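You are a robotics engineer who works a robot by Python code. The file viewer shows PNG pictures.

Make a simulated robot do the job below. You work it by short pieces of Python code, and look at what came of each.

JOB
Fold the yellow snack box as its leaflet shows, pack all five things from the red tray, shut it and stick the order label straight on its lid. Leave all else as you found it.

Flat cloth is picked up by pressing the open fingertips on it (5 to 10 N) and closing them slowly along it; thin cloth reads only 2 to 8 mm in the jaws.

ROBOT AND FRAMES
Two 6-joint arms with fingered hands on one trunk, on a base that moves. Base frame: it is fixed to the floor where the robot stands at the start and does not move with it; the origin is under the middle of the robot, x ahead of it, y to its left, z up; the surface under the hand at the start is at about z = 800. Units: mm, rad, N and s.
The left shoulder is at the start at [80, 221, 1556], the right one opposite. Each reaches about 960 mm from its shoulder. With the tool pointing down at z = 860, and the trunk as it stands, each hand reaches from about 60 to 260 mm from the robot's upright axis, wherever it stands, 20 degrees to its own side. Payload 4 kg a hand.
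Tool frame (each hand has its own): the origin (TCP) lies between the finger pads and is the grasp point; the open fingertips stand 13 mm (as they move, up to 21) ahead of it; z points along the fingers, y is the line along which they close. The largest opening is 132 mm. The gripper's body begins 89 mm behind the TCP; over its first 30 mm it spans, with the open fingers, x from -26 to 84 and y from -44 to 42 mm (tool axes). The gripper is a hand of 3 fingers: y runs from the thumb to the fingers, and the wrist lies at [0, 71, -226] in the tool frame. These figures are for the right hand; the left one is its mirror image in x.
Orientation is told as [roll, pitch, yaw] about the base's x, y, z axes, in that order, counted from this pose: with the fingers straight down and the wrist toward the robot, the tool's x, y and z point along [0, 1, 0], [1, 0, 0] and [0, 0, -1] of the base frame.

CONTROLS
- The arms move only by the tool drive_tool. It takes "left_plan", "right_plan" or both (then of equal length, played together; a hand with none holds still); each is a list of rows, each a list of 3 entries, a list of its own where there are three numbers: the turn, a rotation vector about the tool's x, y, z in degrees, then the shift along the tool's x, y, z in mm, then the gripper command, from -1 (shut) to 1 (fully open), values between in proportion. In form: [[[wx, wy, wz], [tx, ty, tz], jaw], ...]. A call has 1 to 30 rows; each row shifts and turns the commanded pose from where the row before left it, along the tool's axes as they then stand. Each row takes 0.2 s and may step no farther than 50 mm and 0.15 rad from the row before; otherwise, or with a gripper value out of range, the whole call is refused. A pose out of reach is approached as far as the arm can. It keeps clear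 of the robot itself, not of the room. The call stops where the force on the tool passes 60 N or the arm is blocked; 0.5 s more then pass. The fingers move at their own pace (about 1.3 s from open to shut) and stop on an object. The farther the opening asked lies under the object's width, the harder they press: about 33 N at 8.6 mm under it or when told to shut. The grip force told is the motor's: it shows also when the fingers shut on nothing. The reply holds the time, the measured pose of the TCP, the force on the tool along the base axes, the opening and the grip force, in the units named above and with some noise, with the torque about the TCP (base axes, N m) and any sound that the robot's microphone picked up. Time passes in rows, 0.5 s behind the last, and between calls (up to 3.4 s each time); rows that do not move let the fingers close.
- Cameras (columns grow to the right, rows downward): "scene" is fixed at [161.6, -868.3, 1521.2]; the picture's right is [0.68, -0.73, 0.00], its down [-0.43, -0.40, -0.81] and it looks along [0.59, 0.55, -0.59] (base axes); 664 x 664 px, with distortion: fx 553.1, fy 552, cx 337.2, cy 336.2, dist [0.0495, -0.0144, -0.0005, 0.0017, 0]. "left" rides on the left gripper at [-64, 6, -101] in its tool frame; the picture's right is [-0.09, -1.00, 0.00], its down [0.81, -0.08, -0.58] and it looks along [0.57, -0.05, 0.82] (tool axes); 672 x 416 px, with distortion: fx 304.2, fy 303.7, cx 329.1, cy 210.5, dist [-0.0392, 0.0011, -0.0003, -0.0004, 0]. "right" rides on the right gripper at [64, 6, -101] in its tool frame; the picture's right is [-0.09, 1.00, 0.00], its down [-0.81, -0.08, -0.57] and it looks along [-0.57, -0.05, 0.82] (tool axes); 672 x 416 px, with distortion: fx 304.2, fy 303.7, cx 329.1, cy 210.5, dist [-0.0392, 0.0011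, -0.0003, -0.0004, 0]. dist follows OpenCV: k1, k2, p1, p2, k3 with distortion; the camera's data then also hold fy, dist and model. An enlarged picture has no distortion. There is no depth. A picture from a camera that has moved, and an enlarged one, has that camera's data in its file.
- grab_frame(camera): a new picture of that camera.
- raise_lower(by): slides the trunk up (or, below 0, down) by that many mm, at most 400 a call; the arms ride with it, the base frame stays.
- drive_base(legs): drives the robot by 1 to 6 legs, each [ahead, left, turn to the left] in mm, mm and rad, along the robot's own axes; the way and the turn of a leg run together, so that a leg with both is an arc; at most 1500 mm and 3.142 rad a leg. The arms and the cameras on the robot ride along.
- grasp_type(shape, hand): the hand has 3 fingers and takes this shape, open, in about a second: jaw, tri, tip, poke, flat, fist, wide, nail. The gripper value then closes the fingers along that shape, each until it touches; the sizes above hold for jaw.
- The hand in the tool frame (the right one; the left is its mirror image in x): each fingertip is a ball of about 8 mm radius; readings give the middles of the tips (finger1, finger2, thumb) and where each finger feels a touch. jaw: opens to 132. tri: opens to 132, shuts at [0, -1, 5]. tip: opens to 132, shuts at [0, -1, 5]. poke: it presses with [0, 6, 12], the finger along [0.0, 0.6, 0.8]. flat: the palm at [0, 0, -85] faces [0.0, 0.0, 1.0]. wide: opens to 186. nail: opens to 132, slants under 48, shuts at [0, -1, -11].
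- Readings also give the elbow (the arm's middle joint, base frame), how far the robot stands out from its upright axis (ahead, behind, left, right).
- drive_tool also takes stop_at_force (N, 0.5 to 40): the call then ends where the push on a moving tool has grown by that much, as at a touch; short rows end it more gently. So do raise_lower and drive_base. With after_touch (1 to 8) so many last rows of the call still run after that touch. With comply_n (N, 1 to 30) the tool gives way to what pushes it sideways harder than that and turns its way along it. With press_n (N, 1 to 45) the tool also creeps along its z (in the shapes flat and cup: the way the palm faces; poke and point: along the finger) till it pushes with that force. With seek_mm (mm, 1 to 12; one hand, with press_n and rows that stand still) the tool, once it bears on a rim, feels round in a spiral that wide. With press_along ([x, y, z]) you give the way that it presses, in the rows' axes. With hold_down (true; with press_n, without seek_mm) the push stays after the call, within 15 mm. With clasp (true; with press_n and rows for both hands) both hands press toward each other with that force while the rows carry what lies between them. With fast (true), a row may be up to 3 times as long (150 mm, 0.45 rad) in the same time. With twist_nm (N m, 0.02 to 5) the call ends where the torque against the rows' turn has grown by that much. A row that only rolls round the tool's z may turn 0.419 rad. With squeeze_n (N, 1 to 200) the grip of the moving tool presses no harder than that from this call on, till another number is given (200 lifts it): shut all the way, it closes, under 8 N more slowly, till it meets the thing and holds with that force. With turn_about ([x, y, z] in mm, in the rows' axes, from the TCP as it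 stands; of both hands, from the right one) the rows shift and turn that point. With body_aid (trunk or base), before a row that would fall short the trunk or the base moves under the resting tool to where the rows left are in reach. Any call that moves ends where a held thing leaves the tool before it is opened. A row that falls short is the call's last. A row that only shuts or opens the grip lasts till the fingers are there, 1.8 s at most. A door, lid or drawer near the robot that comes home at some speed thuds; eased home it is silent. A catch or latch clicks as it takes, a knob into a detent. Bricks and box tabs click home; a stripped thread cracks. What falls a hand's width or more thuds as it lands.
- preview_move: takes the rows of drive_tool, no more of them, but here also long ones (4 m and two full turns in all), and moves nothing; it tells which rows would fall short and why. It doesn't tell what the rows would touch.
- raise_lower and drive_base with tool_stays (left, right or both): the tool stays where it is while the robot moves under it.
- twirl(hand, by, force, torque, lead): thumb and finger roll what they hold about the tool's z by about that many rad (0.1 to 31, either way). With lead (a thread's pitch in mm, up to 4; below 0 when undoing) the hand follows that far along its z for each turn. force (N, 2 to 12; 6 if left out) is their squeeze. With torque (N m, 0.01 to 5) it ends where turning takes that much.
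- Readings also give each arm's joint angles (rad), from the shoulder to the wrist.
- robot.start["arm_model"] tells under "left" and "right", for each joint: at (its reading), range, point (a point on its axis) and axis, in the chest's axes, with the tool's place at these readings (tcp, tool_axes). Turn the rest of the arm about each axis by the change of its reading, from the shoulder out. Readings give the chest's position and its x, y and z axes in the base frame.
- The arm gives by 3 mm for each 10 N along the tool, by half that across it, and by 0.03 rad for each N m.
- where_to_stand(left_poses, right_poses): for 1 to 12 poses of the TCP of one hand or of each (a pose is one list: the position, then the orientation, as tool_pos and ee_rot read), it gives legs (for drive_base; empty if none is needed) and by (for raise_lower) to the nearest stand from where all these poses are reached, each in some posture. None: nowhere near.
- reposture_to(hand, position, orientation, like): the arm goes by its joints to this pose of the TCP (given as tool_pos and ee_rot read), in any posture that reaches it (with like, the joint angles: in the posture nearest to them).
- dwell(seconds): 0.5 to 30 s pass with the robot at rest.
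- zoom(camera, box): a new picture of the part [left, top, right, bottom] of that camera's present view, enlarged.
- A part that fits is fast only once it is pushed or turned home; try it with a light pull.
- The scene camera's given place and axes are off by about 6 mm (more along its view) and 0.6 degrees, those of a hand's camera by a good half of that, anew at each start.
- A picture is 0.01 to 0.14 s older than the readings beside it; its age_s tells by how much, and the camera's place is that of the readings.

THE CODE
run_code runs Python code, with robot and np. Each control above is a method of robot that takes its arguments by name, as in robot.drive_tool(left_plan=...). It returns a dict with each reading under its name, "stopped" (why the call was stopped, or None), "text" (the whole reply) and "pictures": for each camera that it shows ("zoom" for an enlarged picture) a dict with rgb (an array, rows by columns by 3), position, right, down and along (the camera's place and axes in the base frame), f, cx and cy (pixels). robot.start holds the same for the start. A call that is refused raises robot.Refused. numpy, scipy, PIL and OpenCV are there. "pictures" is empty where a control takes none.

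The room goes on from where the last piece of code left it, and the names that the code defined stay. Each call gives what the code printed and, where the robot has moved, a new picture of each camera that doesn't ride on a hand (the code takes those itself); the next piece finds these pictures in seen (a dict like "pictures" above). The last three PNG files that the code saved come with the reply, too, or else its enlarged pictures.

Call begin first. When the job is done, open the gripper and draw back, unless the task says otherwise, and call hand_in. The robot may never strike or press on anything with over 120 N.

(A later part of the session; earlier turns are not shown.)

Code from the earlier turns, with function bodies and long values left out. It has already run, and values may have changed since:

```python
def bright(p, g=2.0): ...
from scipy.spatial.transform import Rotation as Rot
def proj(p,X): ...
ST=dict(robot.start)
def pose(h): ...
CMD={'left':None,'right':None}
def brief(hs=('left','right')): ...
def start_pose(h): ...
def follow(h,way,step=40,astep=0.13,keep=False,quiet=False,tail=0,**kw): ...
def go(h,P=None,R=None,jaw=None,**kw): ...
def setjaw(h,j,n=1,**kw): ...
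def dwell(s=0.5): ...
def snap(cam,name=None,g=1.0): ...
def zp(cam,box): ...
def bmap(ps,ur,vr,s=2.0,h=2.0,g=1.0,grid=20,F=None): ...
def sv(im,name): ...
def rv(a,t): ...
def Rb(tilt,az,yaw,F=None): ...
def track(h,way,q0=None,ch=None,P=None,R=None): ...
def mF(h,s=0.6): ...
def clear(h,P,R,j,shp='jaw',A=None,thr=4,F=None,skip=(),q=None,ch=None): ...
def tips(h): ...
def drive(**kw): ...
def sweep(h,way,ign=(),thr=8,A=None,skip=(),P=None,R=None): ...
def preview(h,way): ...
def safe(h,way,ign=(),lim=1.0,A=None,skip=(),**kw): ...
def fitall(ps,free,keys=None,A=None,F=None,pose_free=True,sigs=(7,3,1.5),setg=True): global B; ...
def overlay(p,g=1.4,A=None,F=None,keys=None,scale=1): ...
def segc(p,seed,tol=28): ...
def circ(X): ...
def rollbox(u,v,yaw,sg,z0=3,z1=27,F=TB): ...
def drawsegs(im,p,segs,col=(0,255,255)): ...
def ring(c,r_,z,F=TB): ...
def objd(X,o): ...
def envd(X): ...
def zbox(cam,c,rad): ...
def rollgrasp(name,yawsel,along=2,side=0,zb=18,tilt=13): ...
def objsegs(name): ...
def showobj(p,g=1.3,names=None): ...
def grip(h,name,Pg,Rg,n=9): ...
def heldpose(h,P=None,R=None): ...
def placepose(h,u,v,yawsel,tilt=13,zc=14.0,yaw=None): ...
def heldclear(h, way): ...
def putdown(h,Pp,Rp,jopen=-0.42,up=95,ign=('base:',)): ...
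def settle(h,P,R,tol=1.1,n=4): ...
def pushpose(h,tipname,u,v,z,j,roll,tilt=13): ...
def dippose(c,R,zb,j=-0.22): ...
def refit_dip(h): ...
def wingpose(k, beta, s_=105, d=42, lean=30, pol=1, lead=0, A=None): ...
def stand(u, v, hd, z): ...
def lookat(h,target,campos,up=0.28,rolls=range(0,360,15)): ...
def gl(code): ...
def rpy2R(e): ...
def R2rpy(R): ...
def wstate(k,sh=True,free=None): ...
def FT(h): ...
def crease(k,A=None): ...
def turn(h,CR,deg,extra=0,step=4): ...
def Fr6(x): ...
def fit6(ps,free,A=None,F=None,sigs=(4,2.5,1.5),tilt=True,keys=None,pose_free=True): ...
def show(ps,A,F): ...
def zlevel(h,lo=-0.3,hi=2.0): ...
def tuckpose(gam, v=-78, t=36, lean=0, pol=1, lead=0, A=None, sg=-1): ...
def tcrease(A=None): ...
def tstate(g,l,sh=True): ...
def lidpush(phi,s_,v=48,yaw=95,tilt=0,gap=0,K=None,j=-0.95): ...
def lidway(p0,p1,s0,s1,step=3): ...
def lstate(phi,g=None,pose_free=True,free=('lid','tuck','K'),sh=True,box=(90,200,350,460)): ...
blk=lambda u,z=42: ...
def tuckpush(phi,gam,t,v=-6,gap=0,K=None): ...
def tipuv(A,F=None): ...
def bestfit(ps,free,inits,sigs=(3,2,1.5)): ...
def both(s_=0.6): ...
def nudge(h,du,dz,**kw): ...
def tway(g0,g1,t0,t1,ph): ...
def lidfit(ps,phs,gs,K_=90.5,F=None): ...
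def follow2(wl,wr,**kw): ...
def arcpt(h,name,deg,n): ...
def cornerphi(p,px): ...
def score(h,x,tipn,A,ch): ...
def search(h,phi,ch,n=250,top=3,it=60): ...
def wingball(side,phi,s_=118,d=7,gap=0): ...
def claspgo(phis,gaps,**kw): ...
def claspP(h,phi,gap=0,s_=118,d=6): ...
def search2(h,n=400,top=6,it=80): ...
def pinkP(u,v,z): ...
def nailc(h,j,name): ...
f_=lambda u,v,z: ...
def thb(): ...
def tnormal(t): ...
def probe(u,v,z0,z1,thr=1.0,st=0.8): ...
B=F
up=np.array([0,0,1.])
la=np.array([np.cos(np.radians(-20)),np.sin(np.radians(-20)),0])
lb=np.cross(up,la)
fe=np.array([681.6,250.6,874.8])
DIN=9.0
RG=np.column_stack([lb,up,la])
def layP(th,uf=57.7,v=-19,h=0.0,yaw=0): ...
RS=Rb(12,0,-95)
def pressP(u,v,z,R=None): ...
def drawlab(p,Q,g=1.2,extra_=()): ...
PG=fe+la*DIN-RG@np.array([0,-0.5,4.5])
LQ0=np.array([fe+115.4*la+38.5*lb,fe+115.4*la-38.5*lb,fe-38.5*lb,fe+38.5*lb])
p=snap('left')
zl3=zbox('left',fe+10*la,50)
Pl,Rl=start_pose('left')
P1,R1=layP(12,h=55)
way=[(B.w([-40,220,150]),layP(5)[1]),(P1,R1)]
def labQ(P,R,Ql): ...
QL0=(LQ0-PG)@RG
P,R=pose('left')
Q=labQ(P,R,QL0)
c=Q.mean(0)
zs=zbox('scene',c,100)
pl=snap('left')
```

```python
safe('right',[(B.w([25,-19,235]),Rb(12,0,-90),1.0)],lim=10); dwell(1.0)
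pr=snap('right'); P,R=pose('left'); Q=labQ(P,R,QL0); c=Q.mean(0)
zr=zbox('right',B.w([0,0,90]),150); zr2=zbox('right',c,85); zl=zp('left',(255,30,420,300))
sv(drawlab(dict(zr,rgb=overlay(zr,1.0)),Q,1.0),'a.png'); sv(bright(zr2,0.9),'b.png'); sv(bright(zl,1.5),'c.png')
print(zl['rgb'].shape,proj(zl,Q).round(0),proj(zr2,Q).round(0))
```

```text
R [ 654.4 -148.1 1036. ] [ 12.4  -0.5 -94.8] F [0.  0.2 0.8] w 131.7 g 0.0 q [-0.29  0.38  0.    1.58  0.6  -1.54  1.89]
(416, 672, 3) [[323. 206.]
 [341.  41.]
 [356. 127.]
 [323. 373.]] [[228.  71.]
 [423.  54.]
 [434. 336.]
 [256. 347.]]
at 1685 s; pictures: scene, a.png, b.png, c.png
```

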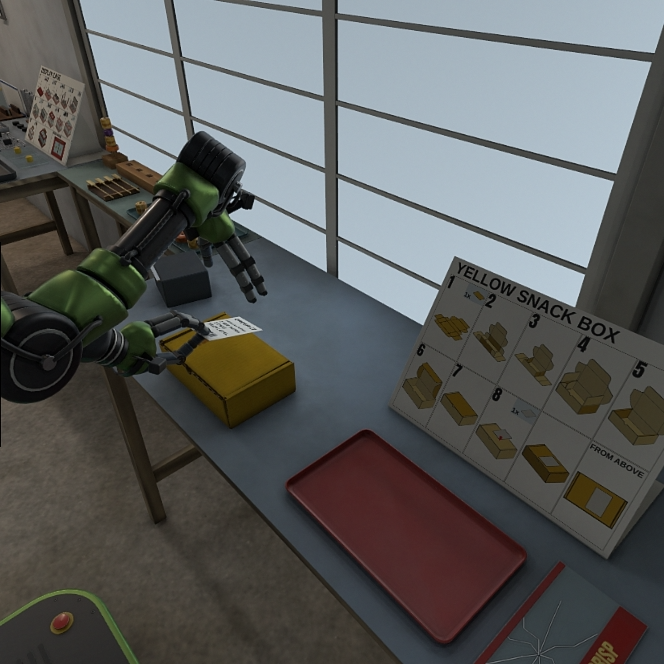

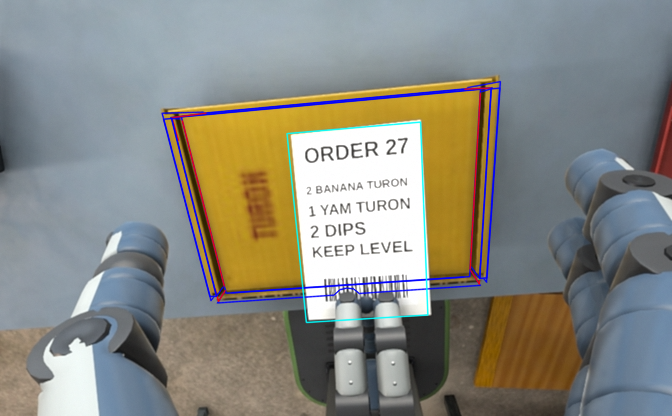

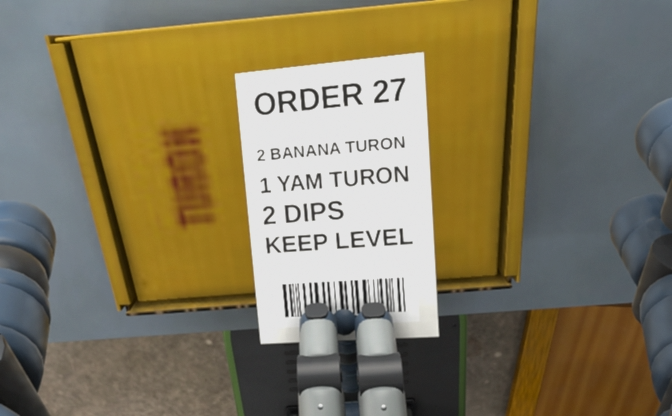

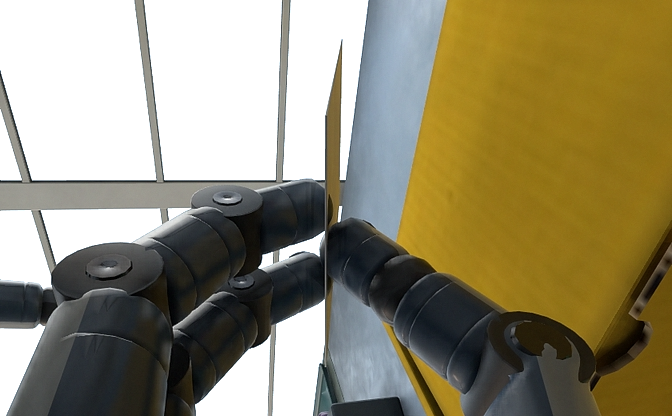

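```python
from scipy.optimize import least_squares
from scipy.ndimage import map_coordinates, gaussian_filter
def edgepts(p,Q,rng_=9,n=24,ch=2,lo=0.06,hi=0.94):
    """subpixel points of the strongest bright->dark step across each projected edge"""
    G=gaussian_filter(p['rgb'][:,:,ch].astype(float),0.8); uv=proj(p,Q); c=uv.mean(0); out=[]
    for i in range(4):
        a,b=uv[i],uv[(i+1)%4]; t=(b-a)/np.linalg.norm(b-a); nn=np.array([t[1],-t[0]]); nn*=np.sign(nn@((a+b)/2-c)); pts=[]
        for s in np.linspace(lo,hi,n):
            d=np.arange(-rng_,rng_+.01,0.25); X=a+(b-a)*s+d[:,None]*nn; g=map_coordinates(G,[X[:,1],X[:,0]],order=1); dg=-np.gradient(gaussian_filter(g,2)); k=dg.argmax()
            if dg[k]>2.5 and 2<k<len(d)-3 and g[max(k-10,0)]>0.8*np.percentile(G,99.5): pts.append(X[k])
        out.append(np.array(pts).reshape(-1,2))
    return out
def linedist(p,Q,E):
    uv=proj(p,Q); r=[]
    for i,e in enumerate(E):
        a,b=uv[i],uv[(i+1)%4]; t=(b-a)/np.linalg.norm(b-a); r+=list((e-a)@np.array([t[1],-t[0]])*np.linalg.norm(Q.mean(0)-p['position'])/p['f'])
    return np.array(r)
P,R=pose('left'); zs=zbox('scene',c,90)
piv=np.array([0,0,4.5])
def QLof(x): return (QL0-piv)@Rot.from_rotvec(np.radians(x[:3])).as_matrix().T+piv+x[3:6]
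x0=np.array([4,0,-6,0,1.0,0]); best=None
for x0 in ([4,0,-6,0,1,0],[4,0,6,0,1,0]):
    f=lambda x:np.r_[(proj(zr2,labQ(P,R,QLof(x))+x[6:9])-[(235,73),(424,52),(439,336),(260,344)]).ravel()*0.4,(proj(zl,labQ(P,R,QLof(x))[1:])-[(342,39),(326,116),(325,375)]).ravel()*0.4,x[6:9]/2,(x[3:6]-[0,1,0])/1.5]
    o=least_squares(f,np.r_[x0,0,0,0]); print(o.x.round(2),o.cost)
XL=o.x[:6]; QL=QLof(XL); Q=labQ(P,R,QL); print(B.b(Q).round(1))
Es=edgepts(zs,Q,14); print([len(e) for e in Es],[round(float(np.median(linedist(zs,Q,[e if j==i else np.zeros((0,2)) for j,e in enumerate(Es)]))),1) if len(Es[i]) else None for i in range(4)])
A1,F1=fitall([zr],('lid',),pose_free=True,setg=False,sigs=(3,1.5)); A2,F2=fitall([zbox('scene',B.w([0,0,40]),170)],('lid',),pose_free=True,setg=False,sigs=(3,1.5)); print(B)
sv(drawlab(zs,Q,1.0),'a.png'); sv(drawlab(dict(zr,rgb=overlay(zr,1.0,A=A1,F=F1)),Q+o.x[6:9],1.0),'b.png'); sv(drawlab(zl,Q,1.4),'c.png')
```

```text
[ 3.59  0.55 -5.47 -1.37  2.39 -0.47  1.37 -0.08 -1.18] 2.4998621280807103
[ 3.59  0.55 -5.47 -1.37  2.39 -0.47  1.37 -0.08 -1.18] 2.4998621280798363
[[ 54.6  20.8 120.2]
 [ 56.8 -55.9 127.1]
 [-54.3 -56.3 158.1]
 [-56.6  20.3 151.2]]
[24, 24, 0, 16] [-2.0, 1.9, None, -1.8]
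fit Fr(632.4,-130.6,-4.36) [-8.43 -1.18] {'lid': 81.2} score 35
fit Fr(627.2,-132.7,-4.78) [-13.5   -3.65] {'lid': 89.5} score 79
Fr(628.5,-129.5,-4.78)
at 1685 s; pictures: a.png, b.png, c.png
```

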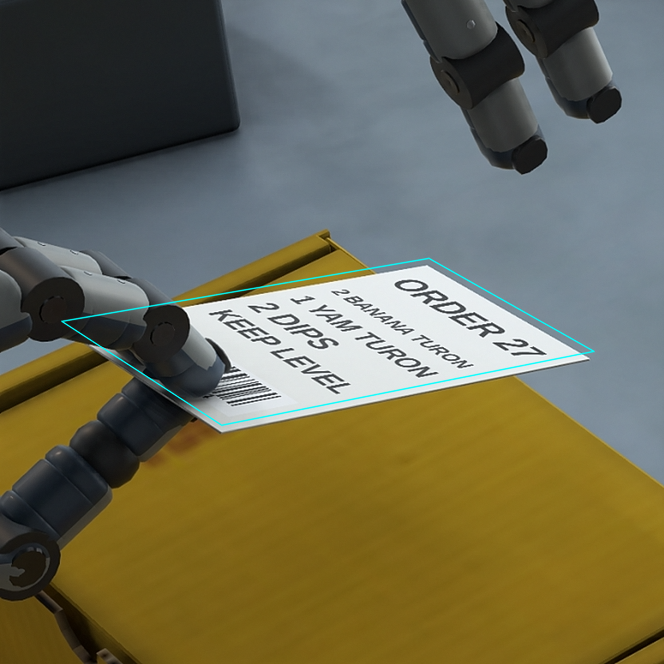

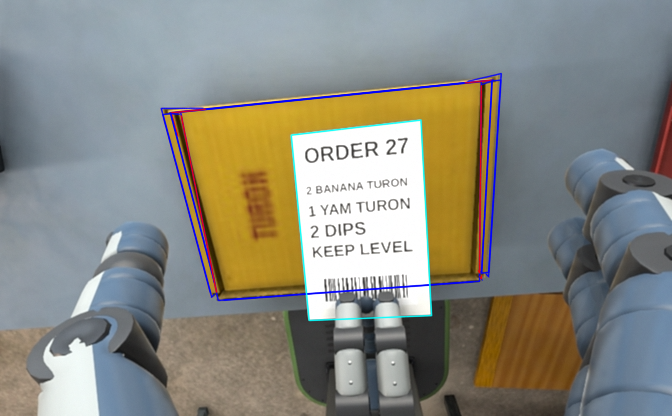

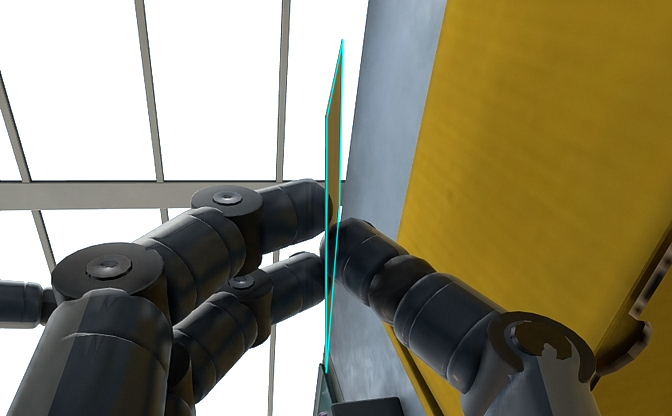

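```python
def labframe(Q):
    a=(Q[0]+Q[1]-Q[2]-Q[3]); a/=np.linalg.norm(a); b=(Q[0]+Q[3]-Q[1]-Q[2]); b-=a*(a@b); b/=np.linalg.norm(b); return np.column_stack([a,b,np.cross(a,b)])
def layQ(th,h=0.0,uf=57.7,v=-19,yaw=0):
    Rw=B.R@rv([0,0,1],np.radians(yaw))@rv([0,1,0],np.radians(th)); R=Rw@labframe(QL).T
    return B.w([uf,v,74.0+h])-R@(QL[0]+QL[1])/2,R
for th in (20,22,24):
    P_,R_=layQ(th); print(th,B.b(P_).round(1),clear('left',P_,R_,-0.95,thr=12),clear('left',P_,R_,-0.7,thr=8))
TL_=23
safe('left',[layQ(TL_,25),layQ(TL_,7)],lim=3,step=8); settle('left',*layQ(TL_,7))
safe('right',[(B.w([25,-19,205]),Rb(12,0,-90),1.0)],lim=10); dwell(1.0)
P,R=pose('left'); Q=labQ(P,R,QL); print(B.b(Q).round(1))
zr=zbox('right',B.w([0,0,75]),125); zl=zp('left',(255,30,420,300)); zs=zbox('scene',B.w([0,-19,80]),110)
sv(drawlab(zs,Q,1.1),'a.png'); sv(bmap([zr],(-90,90),(-130,130),s=3.5,h=73.5,g=1.1),'b.png'); sv(drawlab(zl,Q,1.4),'c.png')
```

```text
20 [-46.6 -17.4 109.8] {'F:thm': 3.5, 'lid:thm': 8.7, 'tuck:thm': 9.3} {'F:thm': -0.3, 'lid:thm': 4.7, 'lid:thd': 7.3, 'tuck:thm': 5.3}
22 [-45.3 -17.4 113.5] {'F:thm': 7.9} {'F:thm': 4.2}
24 [-43.8 -17.4 117. ] {} {}
  L [ 581.2 -143.9  924.5] [ 14.7 -70.3 -21.1] F [ 0.2 -0.4 -0.2] w 0.0 g 8.0 q [-0.72 -0.05  0.    1.57 -0.43 -1.15  0.75]
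settled [ 1.   0.1 -0.5]
  R [ 651.2 -149.7 1005.7] [ 12.    0.1 -94.7] F [-0.6 -0.1 -0.1] w 131.7 g 0.1 q [-0.28  0.35  0.    1.53  0.61 -1.48  1.84]
[[ 58.5  19.3  79.7]
 [ 58.3 -57.7  79.8]
 [-47.7 -57.3 125.6]
 [-47.4  19.7 125.5]]
at 1689 s; pictures: scene, a.png, b.png, c.png
```

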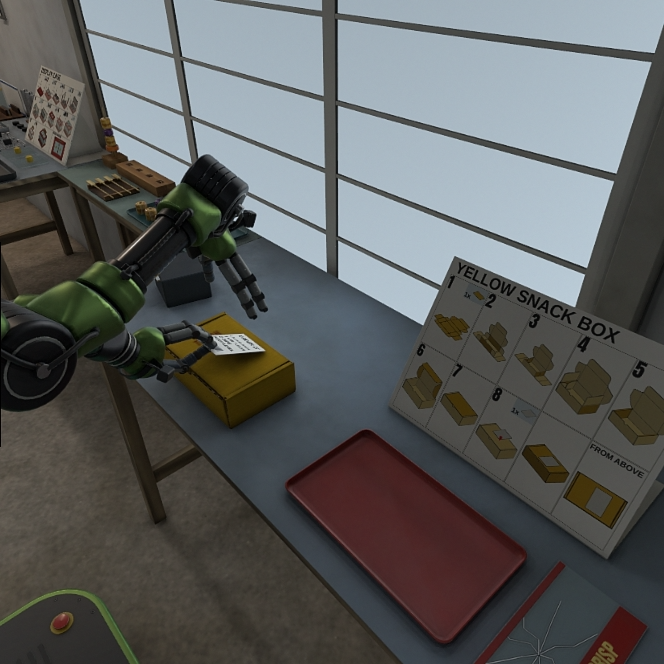

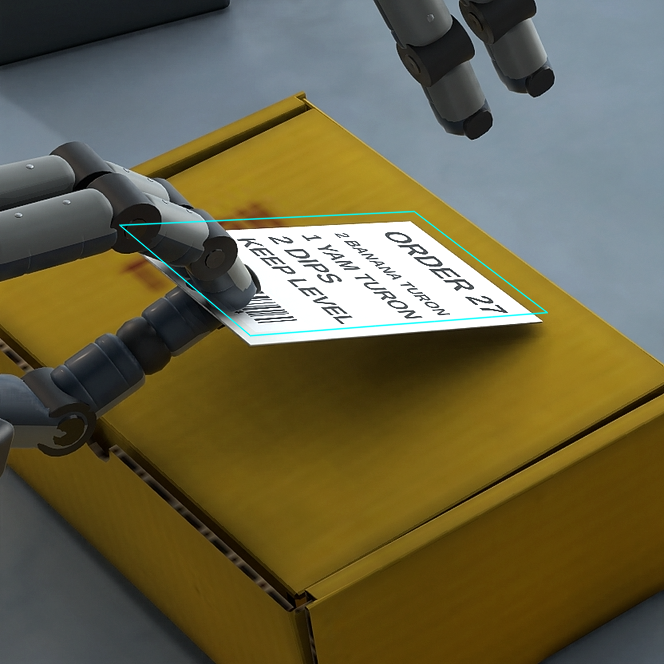

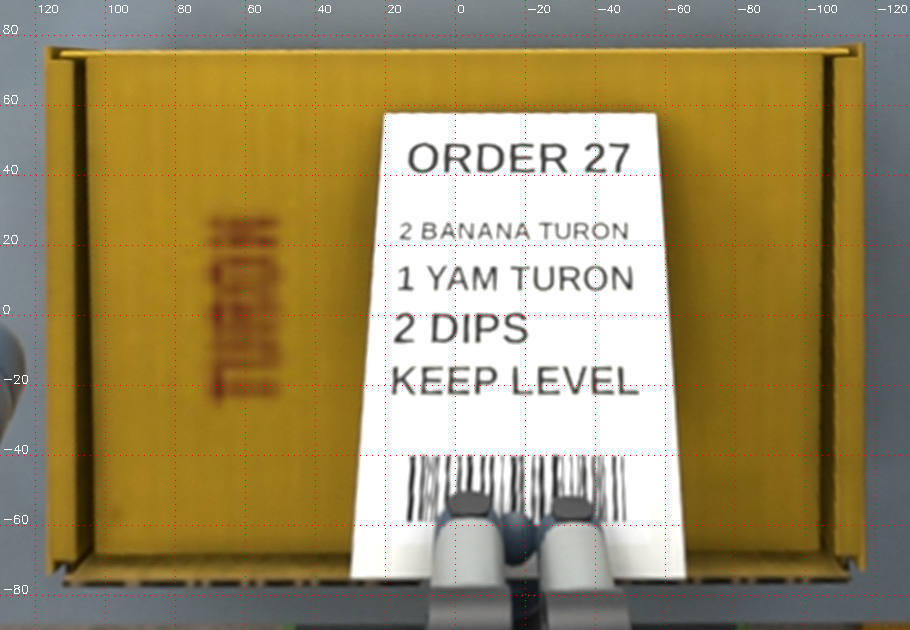

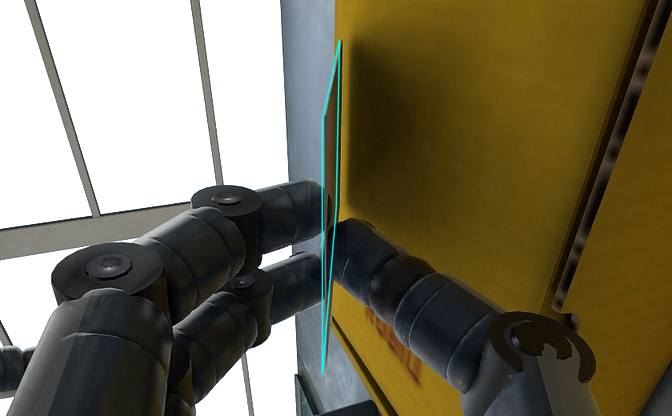

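```python
def labfit_left():
    zl=zp('left',(255,30,420,300)); return zl
for h_ in (4,2,0.5):
    go('left',*layQ(TL_,h_,yaw=0.1),step=1.5,quiet=True,keep=True); dwell(0.5); P,R=pose('left'); Q=labQ(P,R,QL); print(h_,B.b(Q)[:2].round(1).tolist())
zl=zp('left',(300,40,380,200)); zs=zbox('scene',B.w([30,-30,80]),60)
sv(drawlab(zl,Q,1.5),'a.png'); sv(bright(zs,1.1),'b.png')
RS=Rb(10,0,-92); print(RS.T@np.array([0,0,-1.]))
way=[(pressP(60,0,175),RS,1.0),(pressP(54.5,-19,120),RS,1.0),(pressP(54.5,-19,96),RS,1.0)]
print(sweep('right',way,thr=15),preview('right',way),track('right',way)[:2])
```

```text
4 [[57.5, 17.3, 76.8], [57.4, -59.7, 76.8]]
2 [[57.0, 18.8, 76.2], [57.8, -58.2, 76.1]]
0.5 [[56.8, 18.8, 73.8], [57.4, -58.2, 73.8]]
[-0.17  0.01  0.98]
({'lid:thTIP': 14.5}, (np.float64(68.6), 'f1m', 'clamp')) ok (np.float64(0.5353606660038022), np.float64(0.05824343535165322))
at 1693 s; pictures: scene, a.png, b.png
```

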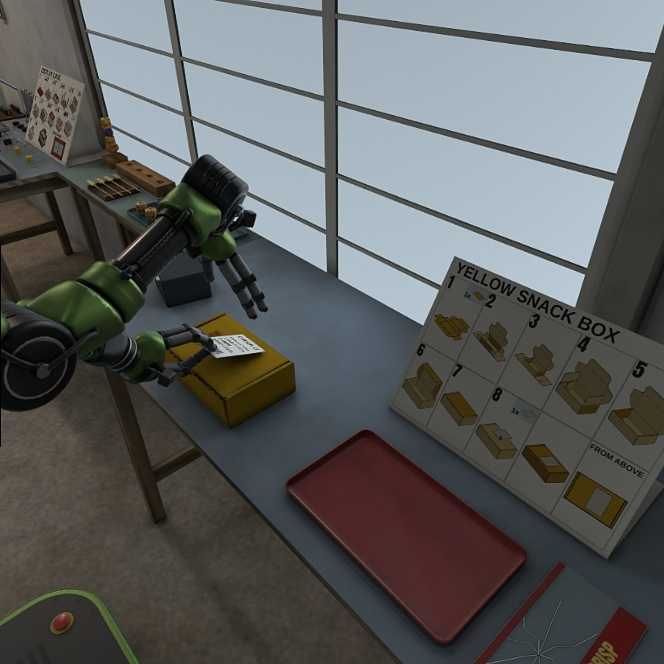

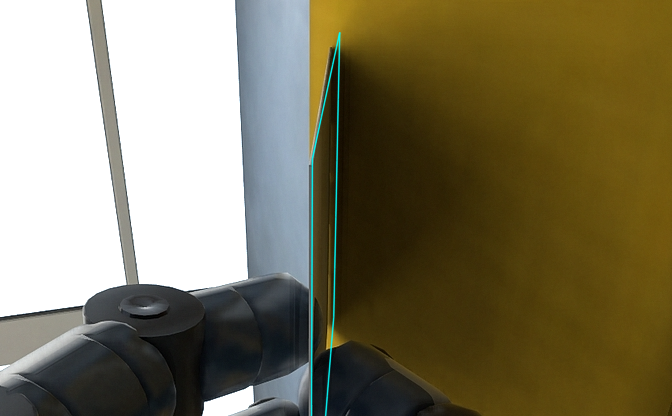

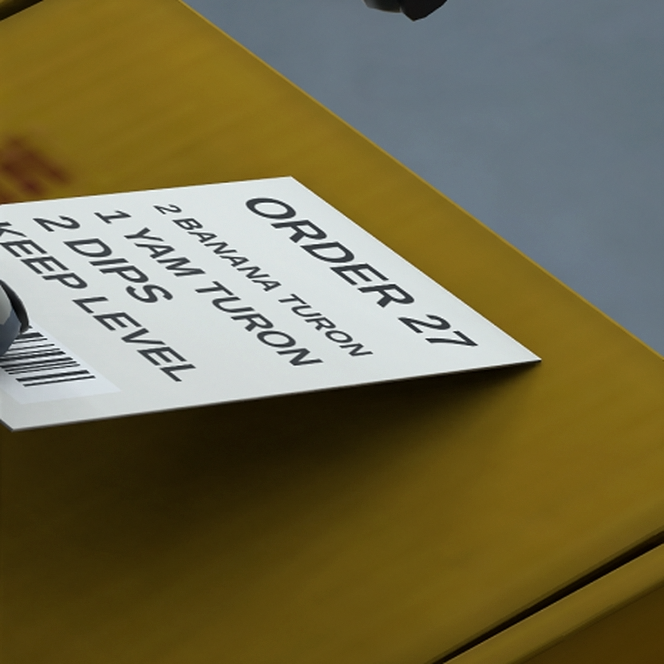

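```python
def labmeasure(show=True,hplane=73.7,zr=None):
    zr=zr or zbox('right',B.w([0,0,75]),125); s=5.0
    im=bmap([zr],(-90,90),(-130,130),s=s,h=hplane,g=1.0,grid=1000); Bc=gaussian_filter(im[:,:,2].astype(float),1.2); Rc=gaussian_filter(im[:,:,0].astype(float),1.2)
    X=lambda v:(130-v)*s; Y=lambda u:(90-u)*s
    def scan_u(G,vs,u0,u1,sg):
        o=[]
        for v in vs:
            d=np.arange(Y(u0),Y(u1),0.5); g=np.gradient(map_coordinates(G,[d,np.full(len(d),X(v))],order=1)); o.append((v,90-d[(sg*g).argmax()]/s))
        return np.array(o)
    def scan_v(G,us,v0,v1,sg):
        o=[]
        for u in us:
            d=np.arange(X(v0),X(v1),0.5); g=np.gradient(map_coordinates(G,[np.full(len(d),Y(u)),d],order=1)); o.append((u,130-d[(sg*g).argmax()]/s))
        return np.array(o)
    def lf(o):
        k=np.polyfit(o[:,0],o[:,1],1)
        for _ in range(3):
            r=np.abs(np.polyval(k,o[:,0])-o[:,1]); m=r<max(0.25,2*np.median(r)); k=np.polyfit(o[m,0],o[m,1],1)
        return k
    out={}
    out['far']=lf(scan_u(Bc,np.linspace(14,-52,30),68,51,1)); out['back']=lf(scan_u(Bc,np.linspace(95,-95,40),86,68,-1))
    out['boxL']=lf(scan_v(Bc,np.linspace(65,-60,30),127,112,-1)); out['boxR']=lf(scan_v(Bc,np.linspace(65,-60,30),-110,-127,1))
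    out['labL']=lf(scan_v(Bc,np.linspace(52,-45,30),36,15,1)); out['labR']=lf(scan_v(Bc,np.linspace(52,-45,30),-51,-72,-1))
    for k,c in out.items(): print(k,'yaw %.2f'%(np.degrees(np.arctan(c[0]))*(-1 if k in('far','back') else 1)),'at0 %.1f'%c[1],'at57 %.1f'%np.polyval(c,57))
    if show: sv(bmap([zr],(-90,90),(-130,130),s=3.5,h=hplane,g=1.0),'a.png')
    return out
o=labmeasure()
```

```text
far yaw 1.41 at0 57.6 at57 56.2
back yaw 0.18 at0 75.1 at57 74.9
boxL yaw 0.39 at0 116.6 at57 117.0
boxR yaw 0.16 at0 -117.2 at57 -117.0
labL yaw -2.43 at0 24.9 at57 22.5
labR yaw 4.73 at0 -59.0 at57 -54.3
at 1693 s; pictures: a.png
```

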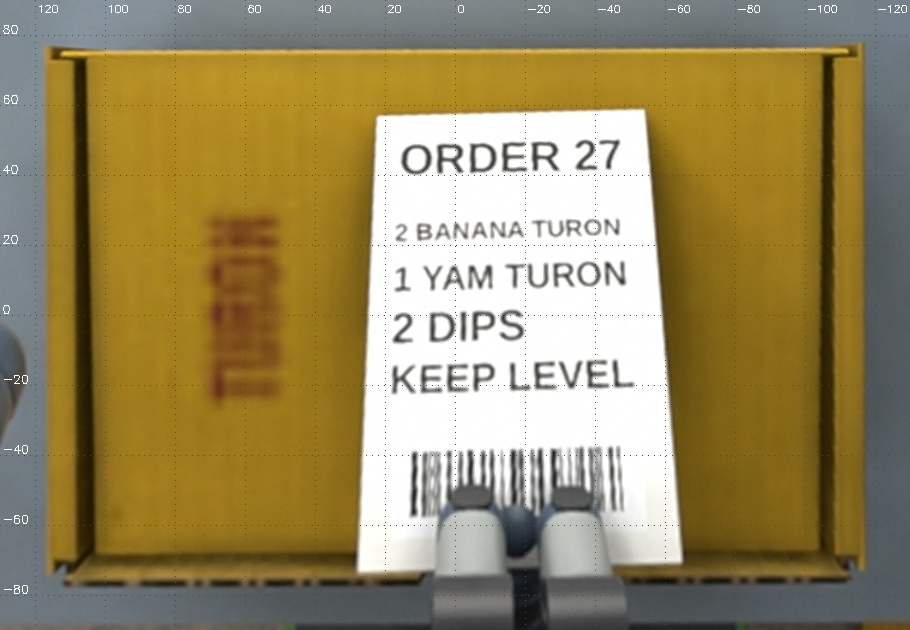

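```python
dwell(2.0); o=labmeasure(False); print(FT('left'))
go('left',*layQ(TL_,5.5,yaw=0.1),step=1.5,quiet=True,keep=True); dwell(1.0); print(FT('left'))
o=labmeasure(True)
P,R=pose('left'); Q=labQ(P,R,QL); zl=zp('left',(300,40,380,200)); zs=zbox('scene',B.w([30,-30,80]),60)
sv(drawlab(zl,Q,1.5),'b.png'); sv(bright(zs,1.1),'c.png')
```

```text
far yaw 1.37 at0 57.6 at57 56.2
back yaw 0.19 at0 75.1 at57 74.9
boxL yaw 0.38 at0 116.6 at57 117.0
boxR yaw 0.12 at0 -117.2 at57 -117.1
labL yaw -2.41 at0 24.9 at57 22.5
labR yaw 4.71 at0 -59.0 at57 -54.3
(array([-0.1,  0.3,  0.1]), array([ 0.01, -0.02,  0.  ]), 0.0, 'left_touch: [[-12.6, 2.6, 4.9], [11.1, -0.7, 5.0], [1.7, -0.2, 3.5]]')
(array([-0.2,  0. ,  0. ]), array([-0.  ,  0.01,  0.04]), 0.0, 'left_touch: [[-12.0, 1.7, 4.6], [10.8, 0.6, 4.0], [1.2, -0.8, 4.6]]')
far yaw 0.55 at0 56.4 at57 55.9
back yaw 0.18 at0 75.1 at57 74.9
boxL yaw 0.40 at0 116.6 at57 117.0
boxR yaw 0.15 at0 -117.2 at57 -117.0
labL yaw -3.41 at0 25.5 at57 22.1
labR yaw 4.19 at0 -59.7 at57 -55.5
at 1698 s; pictures: scene, a.png, b.png, c.png
```

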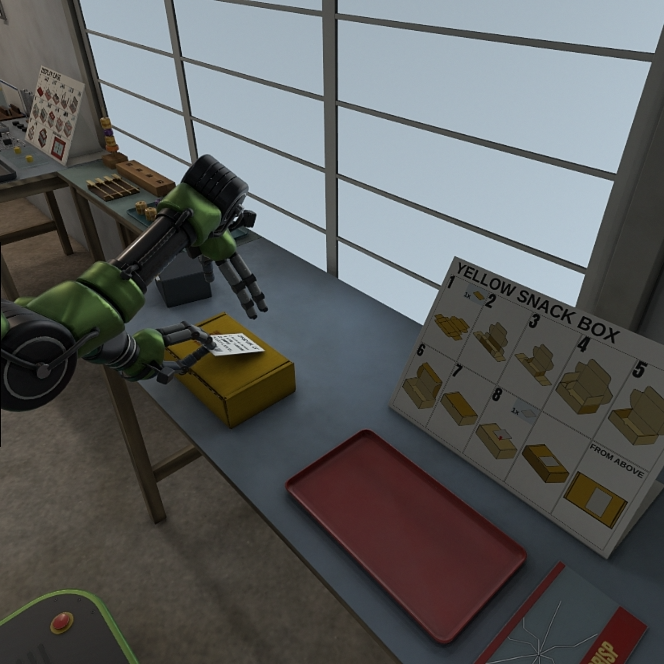

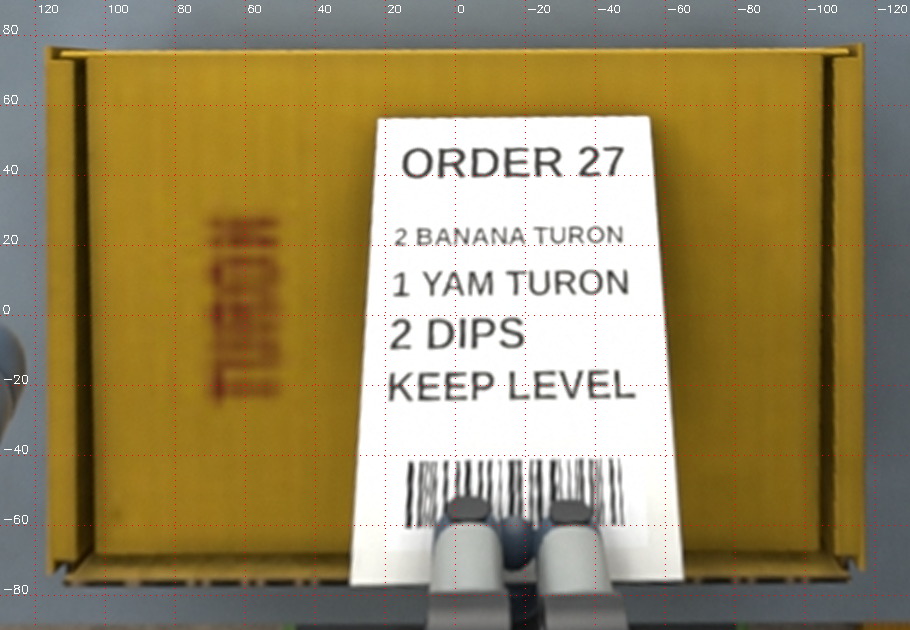

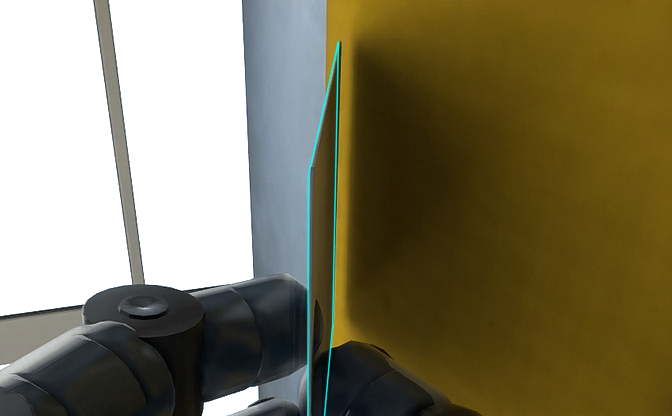

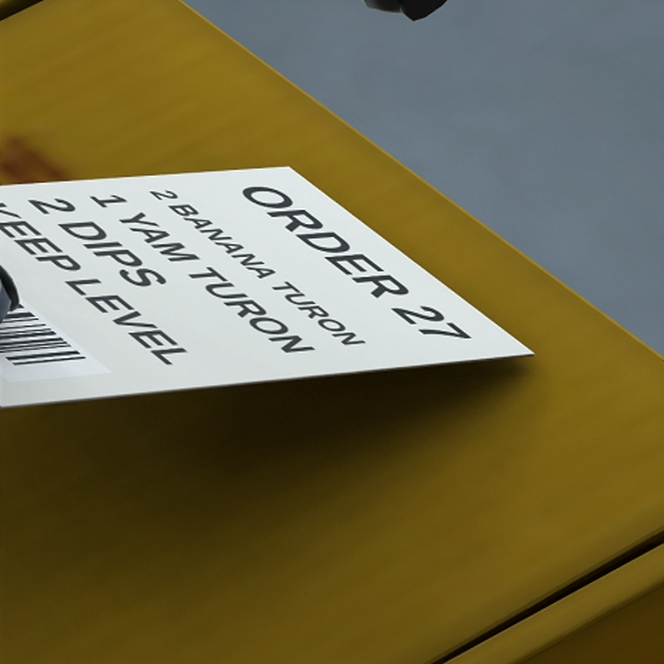

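```python
LY=dict(uf=59.0,v=-20.5,yaw=-0.25)
go('left',*layQ(TL_,5.5,**LY),step=1.0,quiet=True,keep=True); dwell(0.8); o=labmeasure(False)
for h_ in (3.5,2.3):
    go('left',*layQ(TL_,h_,**LY),step=0.6,quiet=True,keep=True); dwell(0.8); print(h_); o=labmeasure(True)
P,R=pose('left'); Q=labQ(P,R,QL); zl=zp('left',(300,40,380,200)); zs=zbox('scene',B.w([30,-30,80]),60)
sv(drawlab(zl,Q,1.5),'b.png'); sv(bright(zs,1.1),'c.png')
```

```text
far yaw -0.00 at0 58.3 at57 58.3
back yaw 0.20 at0 75.1 at57 74.9
boxL yaw 0.39 at0 116.5 at57 116.9
boxR yaw 0.11 at0 -117.2 at57 -117.1
labL yaw -3.79 at0 24.2 at57 20.4
labR yaw 3.95 at0 -61.4 at57 -57.5
3.5
far yaw -0.01 at0 58.1 at57 58.1
back yaw 0.19 at0 75.1 at57 74.9
boxL yaw 0.37 at0 116.6 at57 116.9
boxR yaw 0.12 at0 -117.2 at57 -117.1
labL yaw -3.78 at0 24.4 at57 20.6
labR yaw 3.82 at0 -60.3 at57 -56.5
2.3
far yaw -0.73 at0 59.4 at57 60.1
back yaw 0.19 at0 75.1 at57 74.9
boxL yaw 0.34 at0 116.6 at57 116.9
boxR yaw 0.12 at0 -117.2 at57 -117.1
labL yaw -3.77 at0 23.6 at57 19.8
labR yaw 3.75 at0 -61.0 at57 -57.3
at 1703 s; pictures: scene, a.png, b.png, c.png
```

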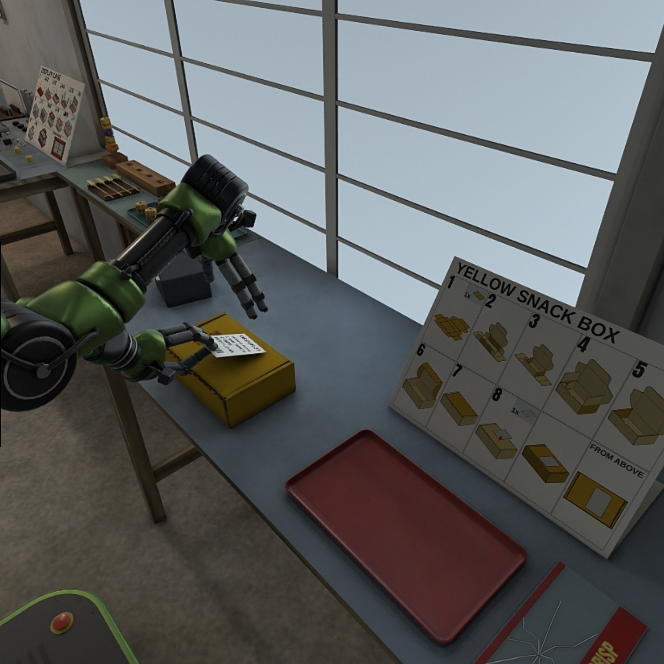

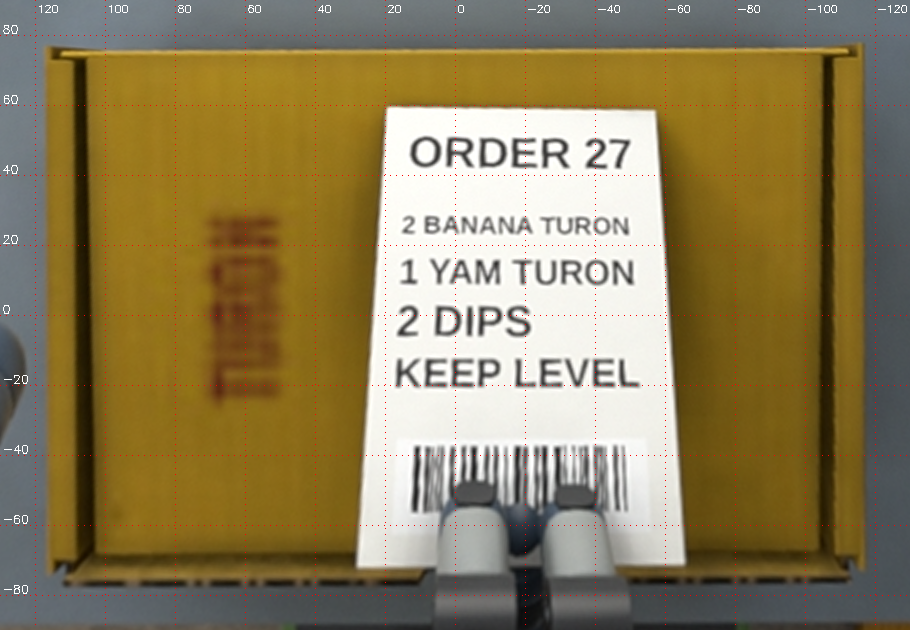

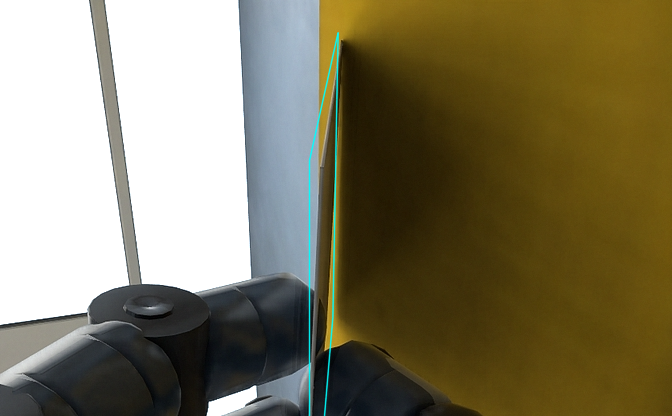

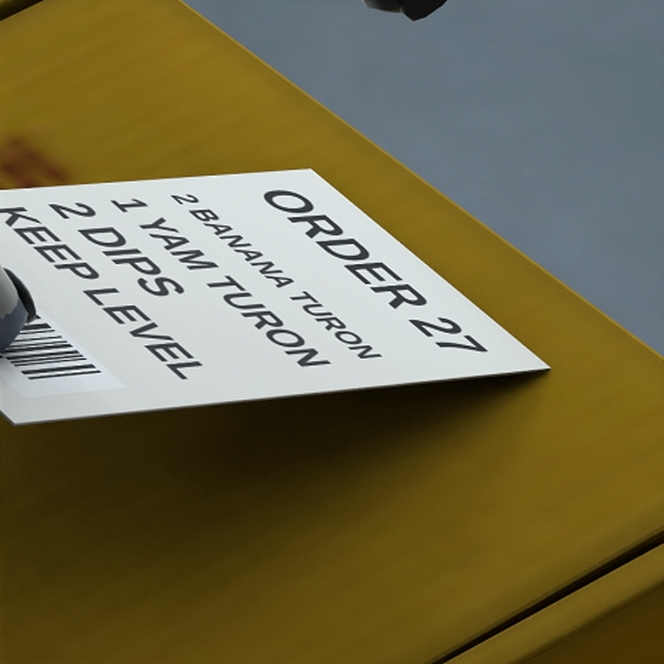

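```python
way=[(pressP(60,0,175),RS,1.0),(pressP(55,-19,120),RS,1.0),(pressP(55,-19,93),RS,1.0)]
safe('right',way,lim=5,step=20); settle('right',pressP(55,-19,90),RS); print(tips('right'),both())
dn=[float(a) for a in RS.T@np.array([0,0,-1.])]
r=drive(right_plan=[[[0,0,0],[0,0,0],1.0]]*12,press_n=1.5,press_along=dn,hold_down=True); CMD['right']=None
print(r['text'][:400]); print(tips('right'),both(),FT('right'))
zr=zbox('right',B.w([10,-10,75]),120)
try: o=labmeasure(True,zr=zr)
except Exception as e: print(e)
P,R=pose('left'); Q=labQ(P,R,QL); zl=zp('left',(300,40,380,200)); zs=zbox('scene',B.w([10,-20,80]),90)
sv(drawlab(zl,Q,1.5),'b.png'); sv(bright(zs,1.1),'c.png')
```

```text
R [ 671.4 -227.8  896.3] [  9.7   0.3 -96.9] F [-0.1 -0.2 -0.8] w 131.7 g 0.0 q [-0.12  0.39  0.    1.14  0.7  -1.31  1.56]
settled [0.1 0.  0.3]
[[  62.08 -168.64   90.68]
 [  38.15 -167.58   86.6 ]
 [  55.17  -19.3    89.6 ]] (array([0.1, 0.1, 0.4]), array([ 0.4, -0.1,  0.2]))
time_s: 1711.8
left_tool_pos: [582.8, -145.0, 917.1]
left_ee_rot: [0.251, -1.223, -0.362]
left_force: [0.7, 0.3, -0.8]
left_mean force: [0.01, 0.15, 0.04]
left_wrist_torque: [-0.04, -0.03, 0.02]
left_width: 0.0
left_finger_force: 7.5
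left_shape: jaw
left_fingertips: [[-11.9, 7.0, 3.8], [11.7, 5.4, 4.9], [-0.5, -7.5, 4.3]]
left_touch: [[-11.5, 0.8, 3.4], [10.8, -0.9, 4.6], [0.9, 0.9, 3.9]]
left_joi
[[  62.82 -168.49   84.79]
 [  38.9  -167.38   80.69]
 [  56.21  -19.13   83.7 ]] (array([ 0.4, -0.3,  0.7]), array([ 0.2, -0.1, -0.1])) (array([0.3, 0. , 0.9]), array([ 0.06,  0.02, -0.02]), 130.9, 'right_touch: [-, -, [-5.0, -74.7, 11.2]]')
far yaw -1.52 at0 57.6 at57 59.1
back yaw 0.17 at0 82.9 at57 82.7
boxL yaw 5.27 at0 122.1 at57 127.4
boxR yaw -0.02 at0 -117.8 at57 -117.8
labL yaw -5.43 at0 29.3 at57 23.9
labR yaw -3.89 at0 -53.7 at57 -57.6
at 1713 s; pictures: scene, a.png, b.png, c.png
```

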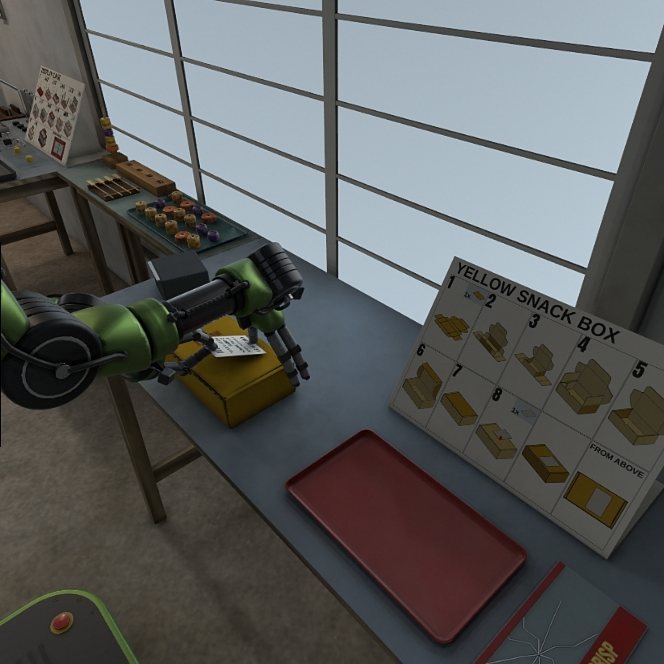

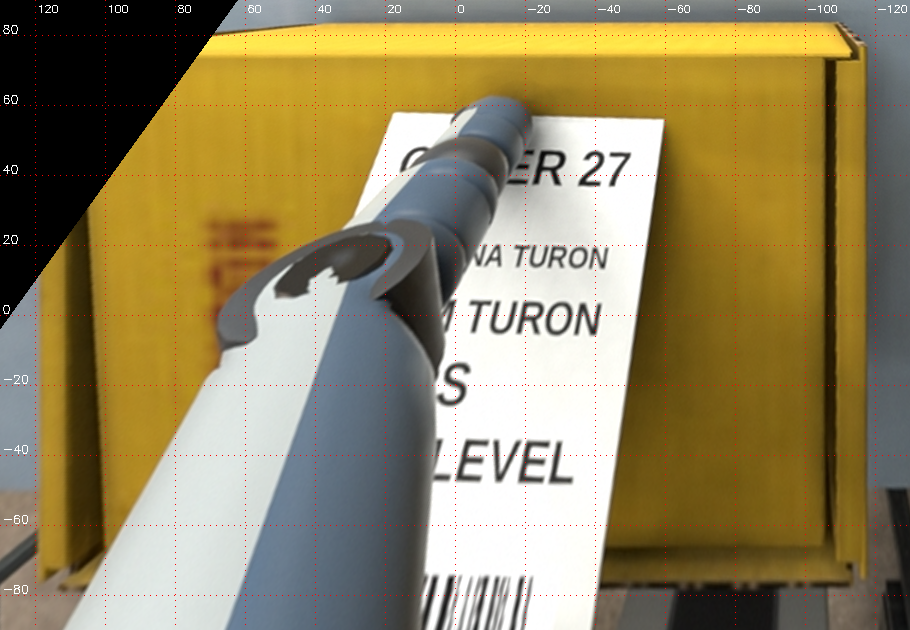

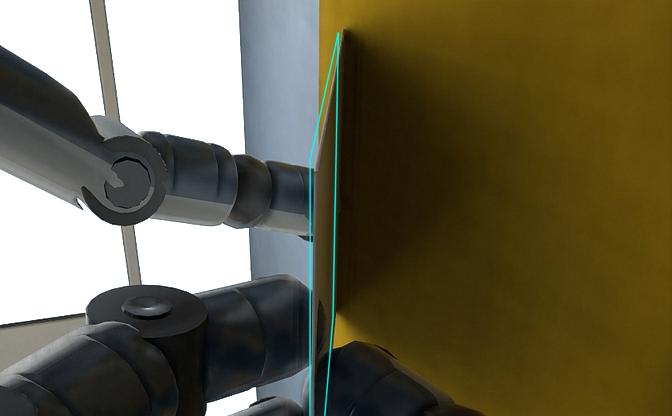

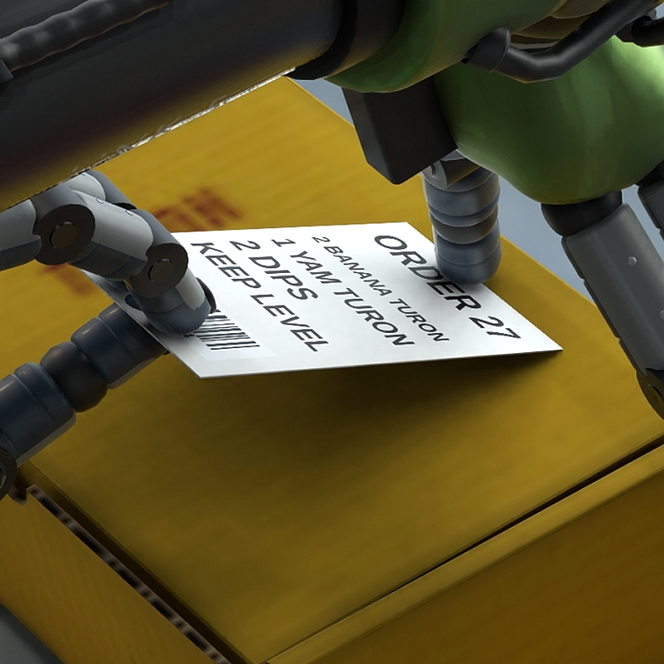

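```python
def faryaw(save=True):
    zr=zbox('right',B.w([45,-25,75]),75); s=6.0
    im=bmap([zr],(30,90),(-120,70),s=s,h=73.7,g=1.0,grid=1000).astype(float); Bc=gaussian_filter(im[:,:,2],1.2); Gc=gaussian_filter(im[:,:,1],1.2); res={}
    for nm,G,vs,u0,u1,sg in (('far',Bc,np.r_[np.linspace(15,2,10),np.linspace(-27,-55,20)],64,51,1),('hinge',Gc,np.r_[np.linspace(55,5,15),np.linspace(-30,-100,20)],78,69,-1)):
        o=[]
        for v in vs:
            d=np.arange((90-u0)*s,(90-u1)*s,0.5); g=np.gradient(map_coordinates(G,[d,np.full(len(d),(70-v)*s)],order=1)); o.append((v,90-d[(sg*g).argmax()]/s))
        o=np.array(o); k=np.polyfit(o[:,0],o[:,1],1); res[nm]=(round(-np.degrees(np.arctan(k[0])),2),round(np.polyval(k,-19),1),round(np.std(np.polyval(k,o[:,0])-o[:,1]),2))
    if save: sv(bmap([zr],(20,90),(-120,70),s=4.5,h=73.7,g=1.0),'a.png')
    print(res); return res['far'][0]-res['hinge'][0]
def swing(deg,n=4):
    P,R=start_pose('left'); c=B.w([58.6,-19,74]); w=[]
    for i in range(1,n+1):
        Rz=rv([0,0,1],np.radians(deg*i/n)); w.append((c+Rz@(P-c),Rz@R))
    follow('left',w,quiet=True,keep=True); dwell(0.8)
e=faryaw()
for it in range(3):
    if abs(e)<0.3: break
    swing(-e*0.9); e=faryaw()
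print(e,both(),tips('right')[2])
P,R=pose('left'); Q=labQ(P,R,QL); zl=zp('left',(300,40,380,200)); zs=zbox('scene',B.w([10,-20,80]),90)
sv(drawlab(zl,Q,1.5),'b.png'); sv(bright(zs,1.1),'c.png')
```

```text
{'far': (np.float64(-1.49), np.float64(57.0), np.float64(0.05)), 'hinge': (np.float64(0.0), np.float64(74.4), np.float64(0.31))}
{'far': (np.float64(-0.77), np.float64(56.8), np.float64(0.05)), 'hinge': (np.float64(0.05), np.float64(74.3), np.float64(0.34))}
{'far': (np.float64(-0.2), np.float64(56.7), np.float64(0.06)), 'hinge': (np.float64(0.1), np.float64(74.4), np.float64(0.26))}
{'far': (np.float64(0.53), np.float64(56.7), np.float64(0.05)), 'hinge': (np.float64(0.01), np.float64(74.4), np.float64(0.27))}
0.52 (array([ 0.1, -0.6,  1.8]), array([-0.9,  0.4, -0. ])) [ 57.   -18.25  81.5 ]
at 1720 s; pictures: scene, a.png, b.png, c.png
```

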